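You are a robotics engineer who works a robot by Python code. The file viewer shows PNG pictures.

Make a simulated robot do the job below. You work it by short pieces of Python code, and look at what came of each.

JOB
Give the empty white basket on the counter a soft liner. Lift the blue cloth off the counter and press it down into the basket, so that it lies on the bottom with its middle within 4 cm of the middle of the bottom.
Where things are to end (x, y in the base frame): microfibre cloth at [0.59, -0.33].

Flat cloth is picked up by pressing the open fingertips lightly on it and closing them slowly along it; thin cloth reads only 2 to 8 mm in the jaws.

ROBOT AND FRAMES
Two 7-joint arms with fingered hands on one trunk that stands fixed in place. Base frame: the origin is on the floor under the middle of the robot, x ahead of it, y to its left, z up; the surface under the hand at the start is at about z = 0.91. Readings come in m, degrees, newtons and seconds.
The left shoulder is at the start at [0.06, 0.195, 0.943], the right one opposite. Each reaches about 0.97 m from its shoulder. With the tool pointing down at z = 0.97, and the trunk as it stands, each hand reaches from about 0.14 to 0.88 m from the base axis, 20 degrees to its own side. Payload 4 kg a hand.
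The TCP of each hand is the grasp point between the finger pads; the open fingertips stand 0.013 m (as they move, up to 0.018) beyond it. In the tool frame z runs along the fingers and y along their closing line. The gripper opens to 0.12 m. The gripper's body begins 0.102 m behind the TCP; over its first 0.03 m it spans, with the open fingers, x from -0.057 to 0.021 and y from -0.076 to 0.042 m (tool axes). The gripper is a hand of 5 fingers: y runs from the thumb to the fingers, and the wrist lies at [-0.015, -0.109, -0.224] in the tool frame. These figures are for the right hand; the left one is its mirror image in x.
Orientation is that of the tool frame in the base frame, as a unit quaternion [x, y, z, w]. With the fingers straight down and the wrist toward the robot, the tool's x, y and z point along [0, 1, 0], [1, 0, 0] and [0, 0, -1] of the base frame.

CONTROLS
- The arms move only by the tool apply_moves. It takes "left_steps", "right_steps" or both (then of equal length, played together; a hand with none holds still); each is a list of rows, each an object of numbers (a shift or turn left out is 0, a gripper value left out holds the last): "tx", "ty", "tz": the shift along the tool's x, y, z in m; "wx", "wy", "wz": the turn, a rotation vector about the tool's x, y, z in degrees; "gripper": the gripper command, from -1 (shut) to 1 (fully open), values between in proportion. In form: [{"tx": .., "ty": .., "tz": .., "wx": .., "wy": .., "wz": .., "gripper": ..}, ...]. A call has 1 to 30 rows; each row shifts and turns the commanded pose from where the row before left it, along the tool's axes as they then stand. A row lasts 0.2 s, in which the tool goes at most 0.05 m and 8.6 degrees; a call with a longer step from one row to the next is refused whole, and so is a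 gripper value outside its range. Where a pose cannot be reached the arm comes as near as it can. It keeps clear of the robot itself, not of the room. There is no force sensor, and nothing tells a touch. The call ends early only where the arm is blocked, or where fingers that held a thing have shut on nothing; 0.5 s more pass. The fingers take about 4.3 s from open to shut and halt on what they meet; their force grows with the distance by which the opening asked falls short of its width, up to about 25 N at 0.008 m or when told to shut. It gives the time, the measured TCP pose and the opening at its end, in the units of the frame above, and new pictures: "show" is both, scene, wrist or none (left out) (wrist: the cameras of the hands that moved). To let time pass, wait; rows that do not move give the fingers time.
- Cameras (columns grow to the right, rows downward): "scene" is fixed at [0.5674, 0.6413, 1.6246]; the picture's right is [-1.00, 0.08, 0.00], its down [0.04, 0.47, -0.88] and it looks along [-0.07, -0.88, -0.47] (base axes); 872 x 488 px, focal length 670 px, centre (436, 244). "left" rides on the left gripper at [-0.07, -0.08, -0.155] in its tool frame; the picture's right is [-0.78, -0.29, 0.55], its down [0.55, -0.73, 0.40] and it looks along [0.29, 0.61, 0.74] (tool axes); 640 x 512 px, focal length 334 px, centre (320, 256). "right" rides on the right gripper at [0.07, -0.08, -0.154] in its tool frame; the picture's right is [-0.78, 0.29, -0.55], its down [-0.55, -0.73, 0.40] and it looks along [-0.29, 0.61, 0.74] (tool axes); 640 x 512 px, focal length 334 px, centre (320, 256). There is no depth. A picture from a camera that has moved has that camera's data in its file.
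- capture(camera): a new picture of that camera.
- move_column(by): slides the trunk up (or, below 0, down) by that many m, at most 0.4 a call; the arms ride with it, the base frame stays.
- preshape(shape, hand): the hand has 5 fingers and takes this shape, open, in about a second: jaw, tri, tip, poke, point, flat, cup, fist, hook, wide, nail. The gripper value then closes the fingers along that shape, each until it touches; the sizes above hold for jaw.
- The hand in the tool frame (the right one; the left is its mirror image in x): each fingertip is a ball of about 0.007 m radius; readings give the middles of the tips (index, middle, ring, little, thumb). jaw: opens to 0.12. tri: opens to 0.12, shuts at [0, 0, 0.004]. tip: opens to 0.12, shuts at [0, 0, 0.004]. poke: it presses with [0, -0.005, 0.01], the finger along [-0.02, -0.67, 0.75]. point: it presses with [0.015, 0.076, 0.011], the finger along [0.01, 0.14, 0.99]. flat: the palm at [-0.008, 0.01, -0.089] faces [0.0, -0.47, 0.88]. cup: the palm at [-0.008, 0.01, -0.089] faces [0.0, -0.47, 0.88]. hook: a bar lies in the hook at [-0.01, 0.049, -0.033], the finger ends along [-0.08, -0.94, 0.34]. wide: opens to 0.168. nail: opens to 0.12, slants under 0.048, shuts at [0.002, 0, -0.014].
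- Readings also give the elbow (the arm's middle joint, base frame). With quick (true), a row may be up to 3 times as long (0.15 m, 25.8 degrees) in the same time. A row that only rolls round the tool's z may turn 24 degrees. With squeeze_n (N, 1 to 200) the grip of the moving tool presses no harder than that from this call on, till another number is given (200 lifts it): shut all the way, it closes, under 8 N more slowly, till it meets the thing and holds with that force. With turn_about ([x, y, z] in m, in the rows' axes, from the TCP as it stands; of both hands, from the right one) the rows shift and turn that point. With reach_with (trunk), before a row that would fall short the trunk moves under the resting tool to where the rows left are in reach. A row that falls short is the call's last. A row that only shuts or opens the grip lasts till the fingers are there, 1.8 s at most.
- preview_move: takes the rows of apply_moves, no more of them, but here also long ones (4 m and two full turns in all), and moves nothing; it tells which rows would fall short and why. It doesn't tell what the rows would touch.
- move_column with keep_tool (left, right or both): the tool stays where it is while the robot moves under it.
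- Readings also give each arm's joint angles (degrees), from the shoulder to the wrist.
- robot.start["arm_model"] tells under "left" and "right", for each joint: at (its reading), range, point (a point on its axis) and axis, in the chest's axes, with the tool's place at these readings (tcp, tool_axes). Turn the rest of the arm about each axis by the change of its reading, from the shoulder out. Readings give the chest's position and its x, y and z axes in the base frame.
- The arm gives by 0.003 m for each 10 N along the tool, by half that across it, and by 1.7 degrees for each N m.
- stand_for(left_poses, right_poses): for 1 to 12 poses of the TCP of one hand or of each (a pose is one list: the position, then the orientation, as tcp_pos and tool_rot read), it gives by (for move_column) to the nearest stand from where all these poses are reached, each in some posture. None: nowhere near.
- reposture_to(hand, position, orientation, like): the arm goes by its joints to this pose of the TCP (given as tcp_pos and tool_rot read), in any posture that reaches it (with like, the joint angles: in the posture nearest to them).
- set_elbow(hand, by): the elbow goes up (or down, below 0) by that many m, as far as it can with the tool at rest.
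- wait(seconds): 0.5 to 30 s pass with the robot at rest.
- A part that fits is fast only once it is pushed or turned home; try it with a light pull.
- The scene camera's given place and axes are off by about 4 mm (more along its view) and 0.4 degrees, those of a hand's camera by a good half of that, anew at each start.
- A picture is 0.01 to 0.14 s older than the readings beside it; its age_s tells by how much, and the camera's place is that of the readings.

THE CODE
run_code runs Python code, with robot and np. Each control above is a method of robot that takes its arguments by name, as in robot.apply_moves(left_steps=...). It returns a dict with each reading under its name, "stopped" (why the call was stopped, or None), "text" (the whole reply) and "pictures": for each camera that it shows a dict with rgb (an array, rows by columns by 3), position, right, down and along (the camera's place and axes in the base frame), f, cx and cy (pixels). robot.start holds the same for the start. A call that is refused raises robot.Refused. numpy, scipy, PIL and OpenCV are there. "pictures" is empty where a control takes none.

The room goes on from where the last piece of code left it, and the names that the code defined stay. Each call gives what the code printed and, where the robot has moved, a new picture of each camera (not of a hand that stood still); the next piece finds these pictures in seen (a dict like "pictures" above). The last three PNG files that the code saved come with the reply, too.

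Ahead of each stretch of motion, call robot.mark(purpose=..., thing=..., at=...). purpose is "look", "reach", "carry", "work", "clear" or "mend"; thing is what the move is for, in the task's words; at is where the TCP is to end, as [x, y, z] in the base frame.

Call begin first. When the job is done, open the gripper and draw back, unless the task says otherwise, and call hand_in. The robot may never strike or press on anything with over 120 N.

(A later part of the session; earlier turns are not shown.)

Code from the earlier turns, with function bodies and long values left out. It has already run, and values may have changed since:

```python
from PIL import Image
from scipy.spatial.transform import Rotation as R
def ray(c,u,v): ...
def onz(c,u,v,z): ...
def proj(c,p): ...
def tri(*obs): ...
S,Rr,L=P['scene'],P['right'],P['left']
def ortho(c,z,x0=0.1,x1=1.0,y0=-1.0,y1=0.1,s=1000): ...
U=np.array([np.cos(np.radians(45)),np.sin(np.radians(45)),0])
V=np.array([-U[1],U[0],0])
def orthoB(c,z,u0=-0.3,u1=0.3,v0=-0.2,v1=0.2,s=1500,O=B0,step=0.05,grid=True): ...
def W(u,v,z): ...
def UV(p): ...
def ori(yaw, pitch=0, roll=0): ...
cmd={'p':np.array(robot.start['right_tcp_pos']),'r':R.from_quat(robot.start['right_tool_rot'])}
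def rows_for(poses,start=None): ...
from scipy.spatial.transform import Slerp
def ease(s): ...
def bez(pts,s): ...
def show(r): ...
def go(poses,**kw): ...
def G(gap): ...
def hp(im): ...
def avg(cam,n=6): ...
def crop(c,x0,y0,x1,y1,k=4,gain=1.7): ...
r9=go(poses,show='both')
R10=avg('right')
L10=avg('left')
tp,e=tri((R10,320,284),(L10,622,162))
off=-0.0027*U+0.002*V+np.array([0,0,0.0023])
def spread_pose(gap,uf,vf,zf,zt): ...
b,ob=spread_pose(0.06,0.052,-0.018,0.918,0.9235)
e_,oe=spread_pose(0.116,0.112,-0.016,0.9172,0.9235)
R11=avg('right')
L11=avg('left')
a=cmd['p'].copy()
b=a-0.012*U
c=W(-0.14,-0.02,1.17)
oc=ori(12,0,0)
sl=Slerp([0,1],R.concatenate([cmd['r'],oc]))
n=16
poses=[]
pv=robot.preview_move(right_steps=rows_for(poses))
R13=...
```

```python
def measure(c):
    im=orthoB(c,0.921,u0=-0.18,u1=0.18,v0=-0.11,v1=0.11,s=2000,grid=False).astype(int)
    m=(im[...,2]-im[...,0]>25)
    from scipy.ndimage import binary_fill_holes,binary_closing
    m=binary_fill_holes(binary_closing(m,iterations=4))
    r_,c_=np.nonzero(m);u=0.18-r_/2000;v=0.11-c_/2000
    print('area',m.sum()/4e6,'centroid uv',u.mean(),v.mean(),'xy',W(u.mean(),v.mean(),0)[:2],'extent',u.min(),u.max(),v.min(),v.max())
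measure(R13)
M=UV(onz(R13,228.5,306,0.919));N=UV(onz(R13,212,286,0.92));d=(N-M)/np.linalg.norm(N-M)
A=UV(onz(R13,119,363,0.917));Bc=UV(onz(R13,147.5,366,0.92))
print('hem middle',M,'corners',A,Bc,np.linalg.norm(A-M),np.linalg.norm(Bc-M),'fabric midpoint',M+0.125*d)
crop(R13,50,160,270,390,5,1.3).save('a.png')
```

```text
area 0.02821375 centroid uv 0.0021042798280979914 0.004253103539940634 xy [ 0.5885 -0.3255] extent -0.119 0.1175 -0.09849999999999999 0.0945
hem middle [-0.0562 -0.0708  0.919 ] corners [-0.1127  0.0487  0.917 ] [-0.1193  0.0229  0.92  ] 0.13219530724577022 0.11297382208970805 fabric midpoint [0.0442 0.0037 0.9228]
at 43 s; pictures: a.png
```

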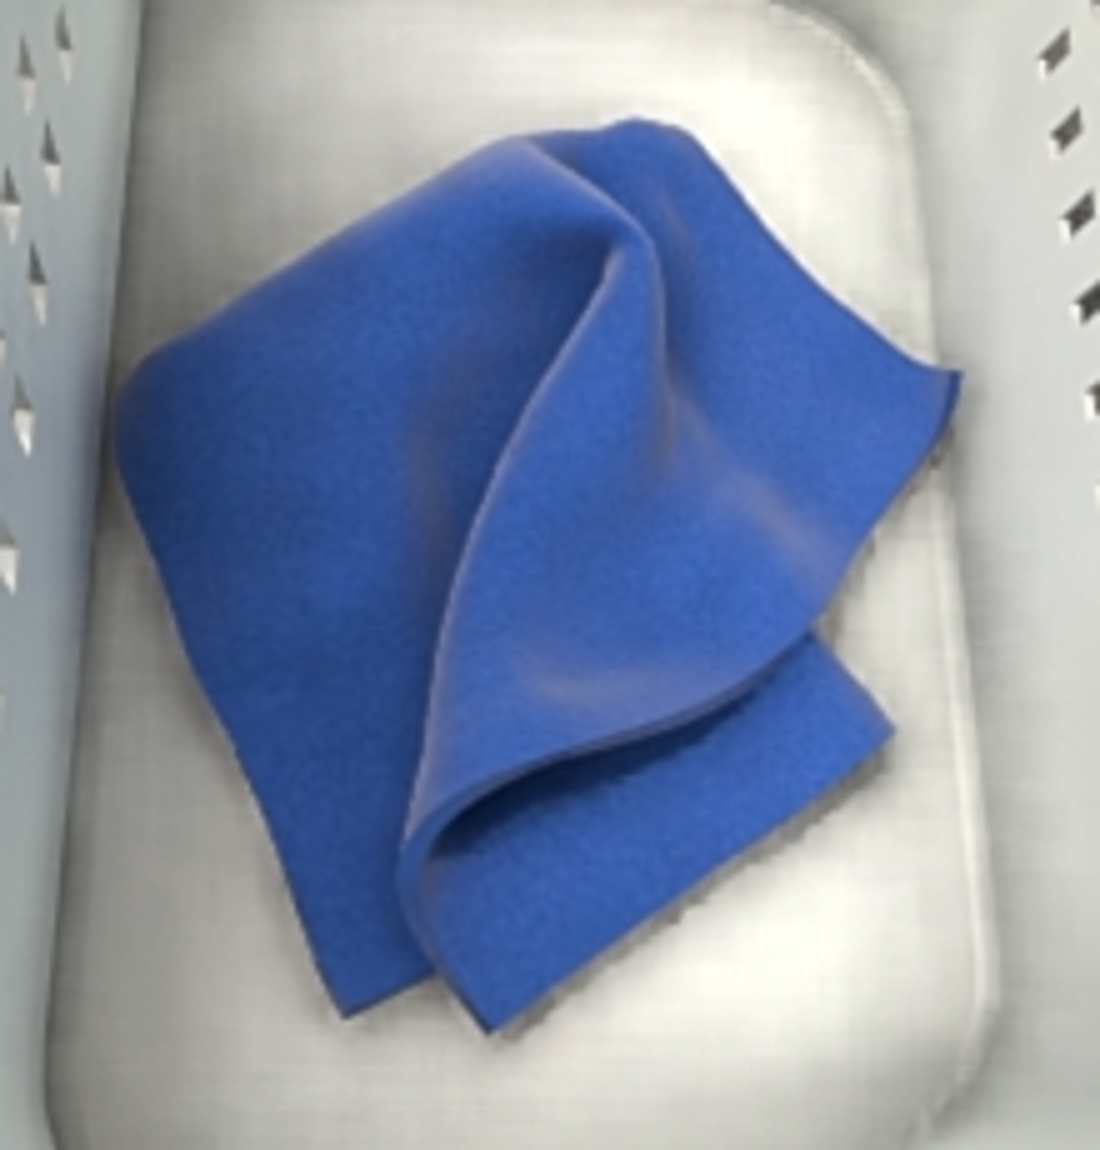

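```python
a=cmd['p'].copy();b=W(-0.009,-0.002,0.9272);oc=ori(45,-2.5,3)
robot.mark(purpose='mend',thing='blue cloth',at=[float(x) for x in b-0.022*U])
sl=Slerp([0,1],R.concatenate([cmd['r'],oc]))
n=15;poses=[]
for i in range(1,n+1):
    s=ease(i/n)
    poses.append((bez([a,W(-0.03,-0.006,1.14),W(-0.009,-0.002,1.0),W(-0.009,-0.002,0.955),b],s),sl(ease(i/n/0.55)),None))
for i in range(1,6): poses.append((b-0.022*U*ease(i/5),oc,None))
for p,r,g in poses: print(UV(p),'cam',UV(p+r.apply([0.07,-0.08,-0.154])),'thumb',UV(p+r.apply([0,-0.075,0.0])))
pv=robot.preview_move(right_steps=rows_for(poses));print(pv['text'])
if 'every row is in reach' in pv['text']:
    r14=go(poses,show='both')
    R14=avg('right');L14=avg('left')
    Image.fromarray(np.hstack([orthoB(c,0.921,u0=-0.22,u1=0.22,v0=-0.15,v1=0.15,s=2000) for c in (R14,L14)])).save('a.png')
```

```text
[-0.1353 -0.0194  1.1686] cam [-0.1666  0.082   1.3227] thumb [-0.199   0.0201  1.1685]
[-0.122  -0.0177  1.1636] cam [-0.1602  0.0811  1.3179] thumb [-0.1879  0.018   1.1633]
[-0.1026 -0.0152  1.1532] cam [-0.1508  0.0788  1.3077] thumb [-0.1715  0.0145  1.1525]
[-0.0806 -0.0123  1.1356] cam [-0.14    0.075   1.2901] thumb [-0.1522  0.01    1.1343]
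[-0.0593 -0.0094  1.1105] cam [-0.1294  0.0697  1.2649] thumb [-0.1329  0.005   1.1085]
[-0.0412 -0.0069  1.0795] cam [-0.1198  0.0643  1.2337] thumb [-0.1158  0.0006  1.077 ]
[-0.0275 -0.0049  1.0462] cam [-0.1118  0.06    1.2001] thumb [-0.1024 -0.0025  1.0432]
[-0.0184 -0.0035  1.0142] cam [-0.1051  0.0585  1.1681] thumb [-0.0934 -0.0034  1.011 ]
[-0.0131 -0.0027  0.9867] cam [-0.0999  0.0592  1.1406] thumb [-0.0881 -0.0027  0.9835]
[-0.0105 -0.0023  0.9652] cam [-0.0973  0.0596  1.119 ] thumb [-0.0854 -0.0023  0.9619]
[-0.0094 -0.0021  0.9496] cam [-0.0962  0.0598  1.1034] thumb [-0.0843 -0.0021  0.9463]
[-0.0091 -0.002   0.939 ] cam [-0.0959  0.0598  1.0928] thumb [-0.084  -0.002   0.9357]
[-0.009  -0.002   0.9322] cam [-0.0958  0.0598  1.086 ] thumb [-0.0839 -0.002   0.929 ]
[-0.009  -0.002   0.9284] cam [-0.0958  0.0598  1.0822] thumb [-0.0839 -0.002   0.9252]
[-0.009  -0.002   0.9272] cam [-0.0958  0.0598  1.081 ] thumb [-0.0839 -0.002   0.9239]
[-0.0111 -0.002   0.9272] cam [-0.0979  0.0598  1.081 ] thumb [-0.086  -0.002   0.9239]
[-0.0166 -0.002   0.9272] cam [-0.1034  0.0598  1.081 ] thumb [-0.0915 -0.002   0.9239]
[-0.0234 -0.002   0.9272] cam [-0.1102  0.0598  1.081 ] thumb [-0.0983 -0.002   0.9239]
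[-0.0289 -0.002   0.9272] cam [-0.1157  0.0598  1.081 ] thumb [-0.1038 -0.002   0.9239]
[-0.031  -0.002   0.9272] cam [-0.1178  0.0598  1.081 ] thumb [-0.1059 -0.002   0.9239]
every row is in reach
right fingertips at the last pose, as now bent (base frame): [[0.611, -0.301, 0.928], [0.623, -0.313, 0.926], [0.635, -0.326, 0.93], [0.647, -0.336, 0.948], [0.52, -0.401, 0.925]]
t 48.0 stopped None
tcp [ 0.5682 -0.3506  0.9325] uv [-0.03    0.0008  0.9325] cmd [-0.031  -0.002   0.9272] rot err [-0.1054 -0.3079 -0.0217] gap 0.1117
tips [[0.006, 0.0674, 0.005], [-0.0115, 0.0686, 0.0054], [-0.0282, 0.0664, -0.0001], [-0.0432, 0.0691, -0.0183], [0.0007, -0.0644, 0.0026]]
joints [16.2, 13.4, 3.0, 87.4, 18.3, 57.8, -69.1] elbow [0.1758, -0.3406, 1.2433] chest [0.0014, -0.001, 0.9425]
at 48 s; pictures: scene, right, a.png
```

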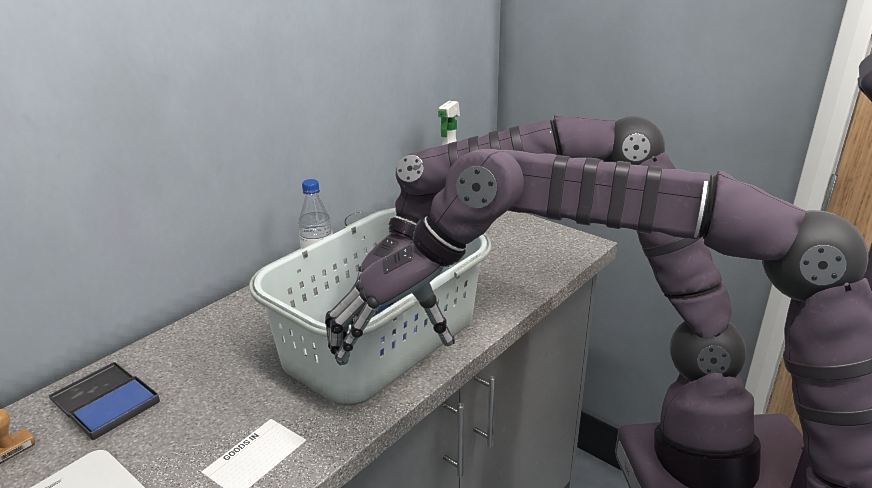

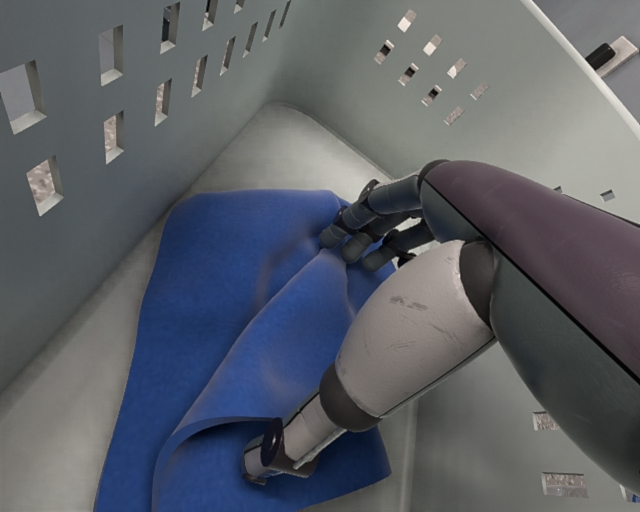

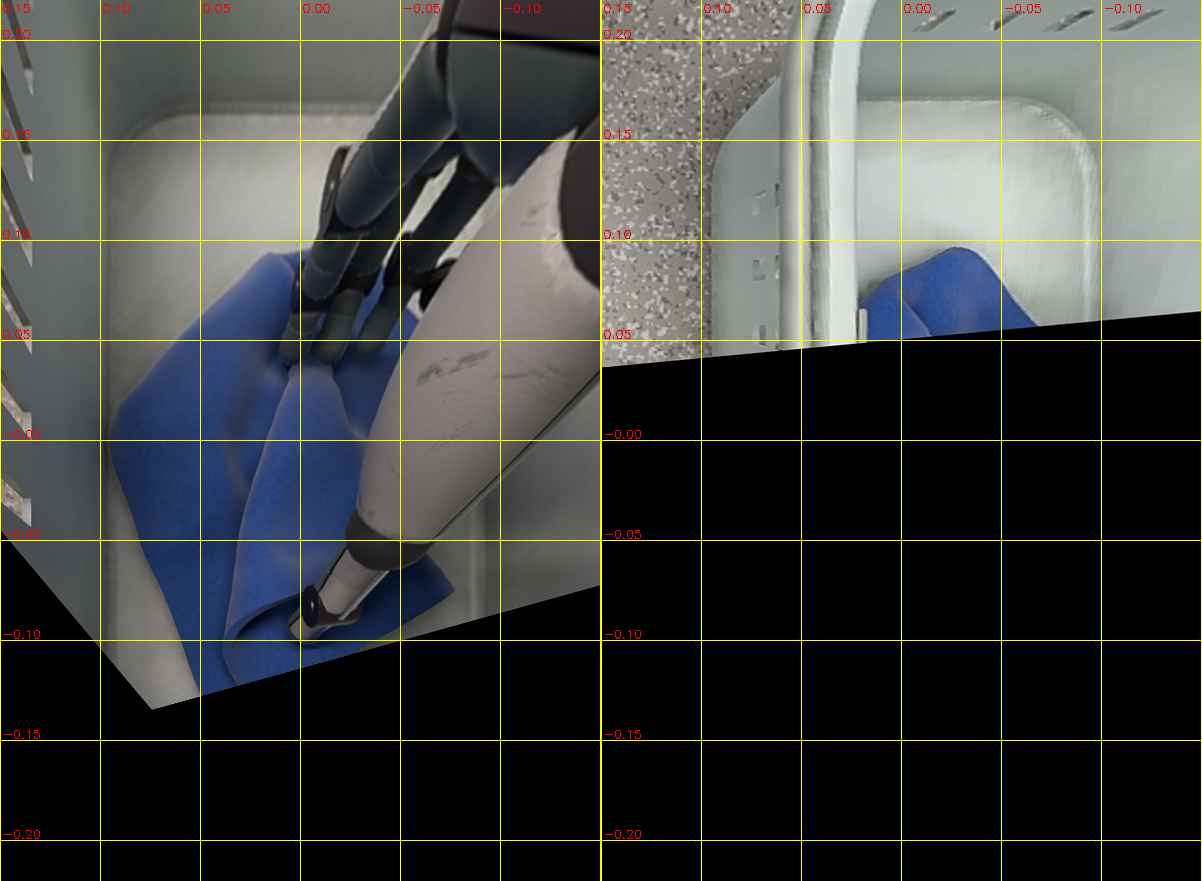

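```python
b=cmd['p'].copy();c=W(-0.16,-0.02,1.19);oc=ori(12,0,0)
robot.mark(purpose='clear',thing='blue cloth',at=[float(x) for x in c])
sl=Slerp([0,1],R.concatenate([cmd['r'],oc]))
n=14;poses=[]
for i in range(1,n+1):
    s=ease(i/n)
    poses.append((bez([b,b+[0,0,0.12],W(-0.04,-0.01,1.18),c],s),sl(ease((i/n-0.42)/0.58)),None))
for p,r,g in poses: print(UV(p),'thumb',UV(p+r.apply([0,-0.075,0.0])))
pv=robot.preview_move(right_steps=rows_for(poses));print(pv['text'])
if 'every row is in reach' in pv['text']:
    r15=go(poses,show='both')
    R15=avg('right');S15=avg('scene');measure(R15)
    Image.fromarray(orthoB(R15,0.921,u0=-0.22,u1=0.22,v0=-0.15,v1=0.15,s=2000)).save('a.png')
    Image.fromarray(np.clip(np.abs(S15['rgb'].astype(int)-S['rgb'])*3,0,255).astype(np.uint8)).save('d.png')
```

```text
[-0.031  -0.002   0.9317] thumb [-0.1059 -0.002   0.9284]
[-0.0311 -0.0021  0.9451] thumb [-0.106  -0.0021  0.9418]
[-0.0315 -0.0023  0.9668] thumb [-0.1064 -0.0023  0.9635]
[-0.0326 -0.0028  0.9954] thumb [-0.1076 -0.0028  0.9922]
[-0.0355 -0.0038  1.0291] thumb [-0.1104 -0.0038  1.0258]
[-0.0411 -0.0053  1.065 ] thumb [-0.116  -0.0053  1.0617]
[-0.0505 -0.0072  1.0998] thumb [-0.1254 -0.0053  1.0968]
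[-0.0644 -0.0096  1.1306] thumb [-0.139  -0.0028  1.128 ]
[-0.0825 -0.0121  1.1551] thumb [-0.1562  0.0017  1.1531]
[-0.1033 -0.0146  1.1722] thumb [-0.1751  0.0072  1.1709]
[-0.1246 -0.0168  1.1825] thumb [-0.1936  0.0126  1.1818]
[-0.143  -0.0185  1.1876] thumb [-0.209   0.017   1.1873]
[-0.1555 -0.0196  1.1896] thumb [-0.2193  0.0199  1.1895]
[-0.16 -0.02  1.19] thumb [-0.2229  0.0208  1.19  ]
every row is in reach
right fingertips at the last pose, as now bent (base frame): [[0.553, -0.437, 1.187], [0.557, -0.454, 1.188], [0.56, -0.47, 1.192], [0.565, -0.484, 1.21], [0.426, -0.47, 1.19]]
t 51.6 stopped None
tcp [ 0.4896 -0.4553  1.1912] uv [-0.1596 -0.0176  1.1912] cmd [-0.16 -0.02  1.19] rot err [-0.0721 -0.089   0.071 ] gap 0.1119
tips [[0.006, 0.0674, 0.005], [-0.0109, 0.0664, 0.0048], [-0.0282, 0.0664, -0.0001], [-0.0432, 0.0691, -0.0183], [-0.0001, -0.0664, 0.0009]]
joints [10.0, 0.1, 1.2, 63.6, -3.9, 78.7, -28.0] elbow [0.1002, -0.3194, 1.2705] chest [0.0013, -0.0013, 0.9425]
area 0.028861 centroid uv -0.013928610408509762 0.0020269957728422465 xy [ 0.5787 -0.3384] extent -0.135 0.10049999999999999 -0.1025 0.0945
at 52 s; pictures: scene, right, a.png, d.png
```

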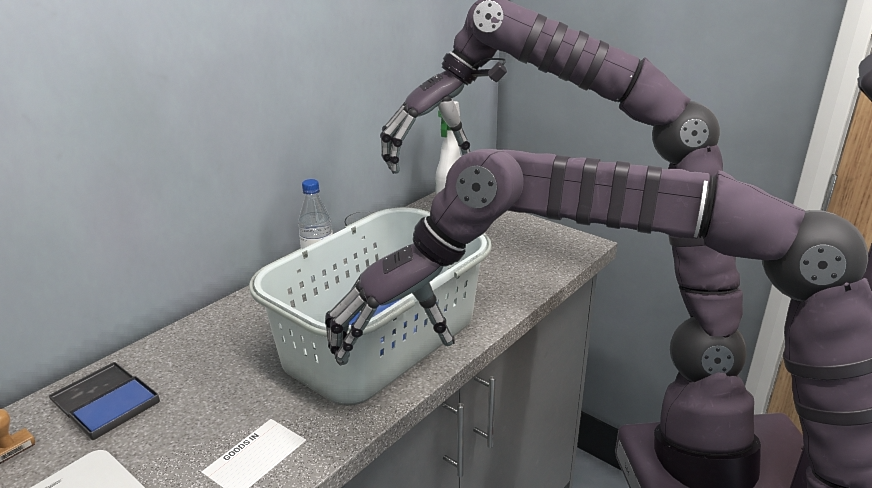

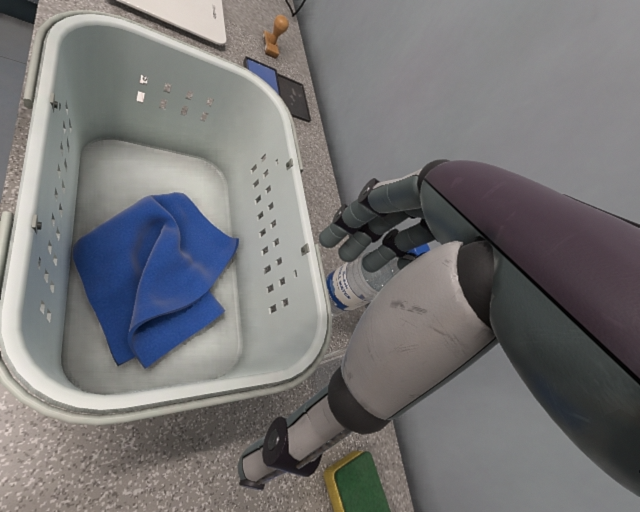

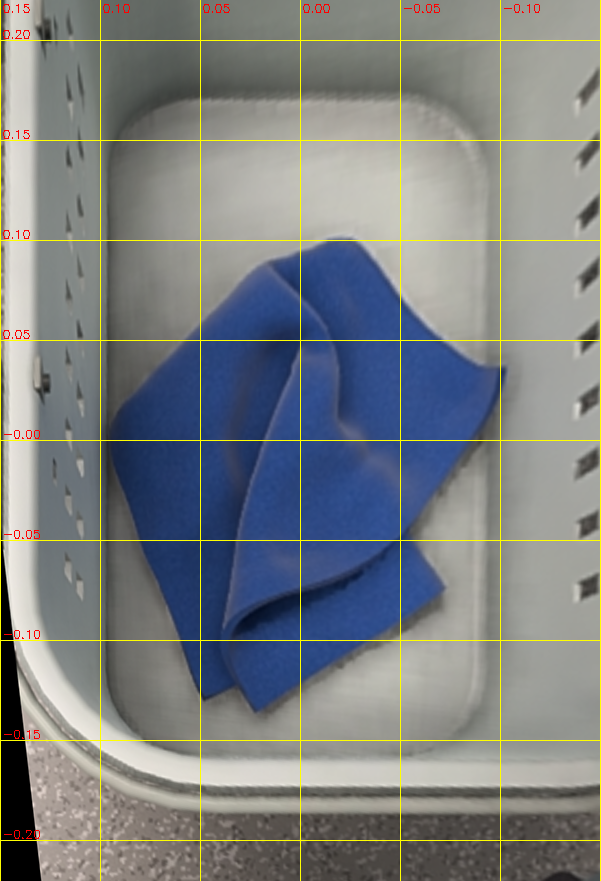

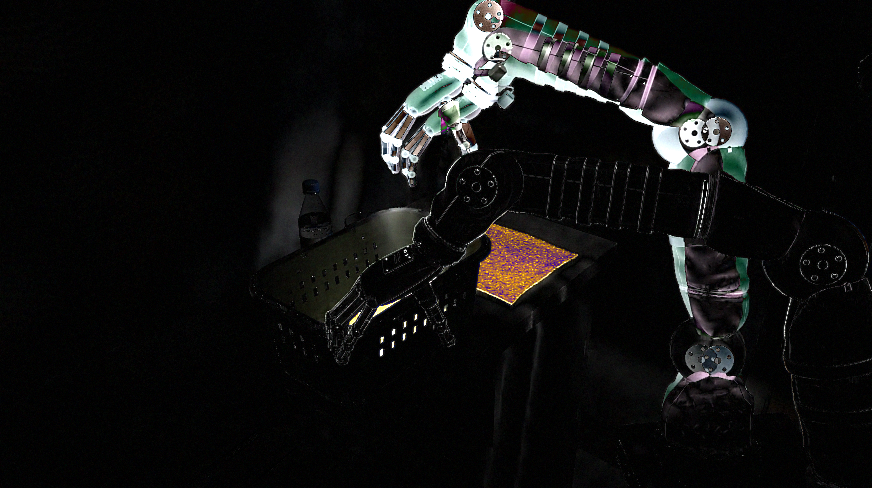

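Request:
hand_in()

```text
Handed in.
```

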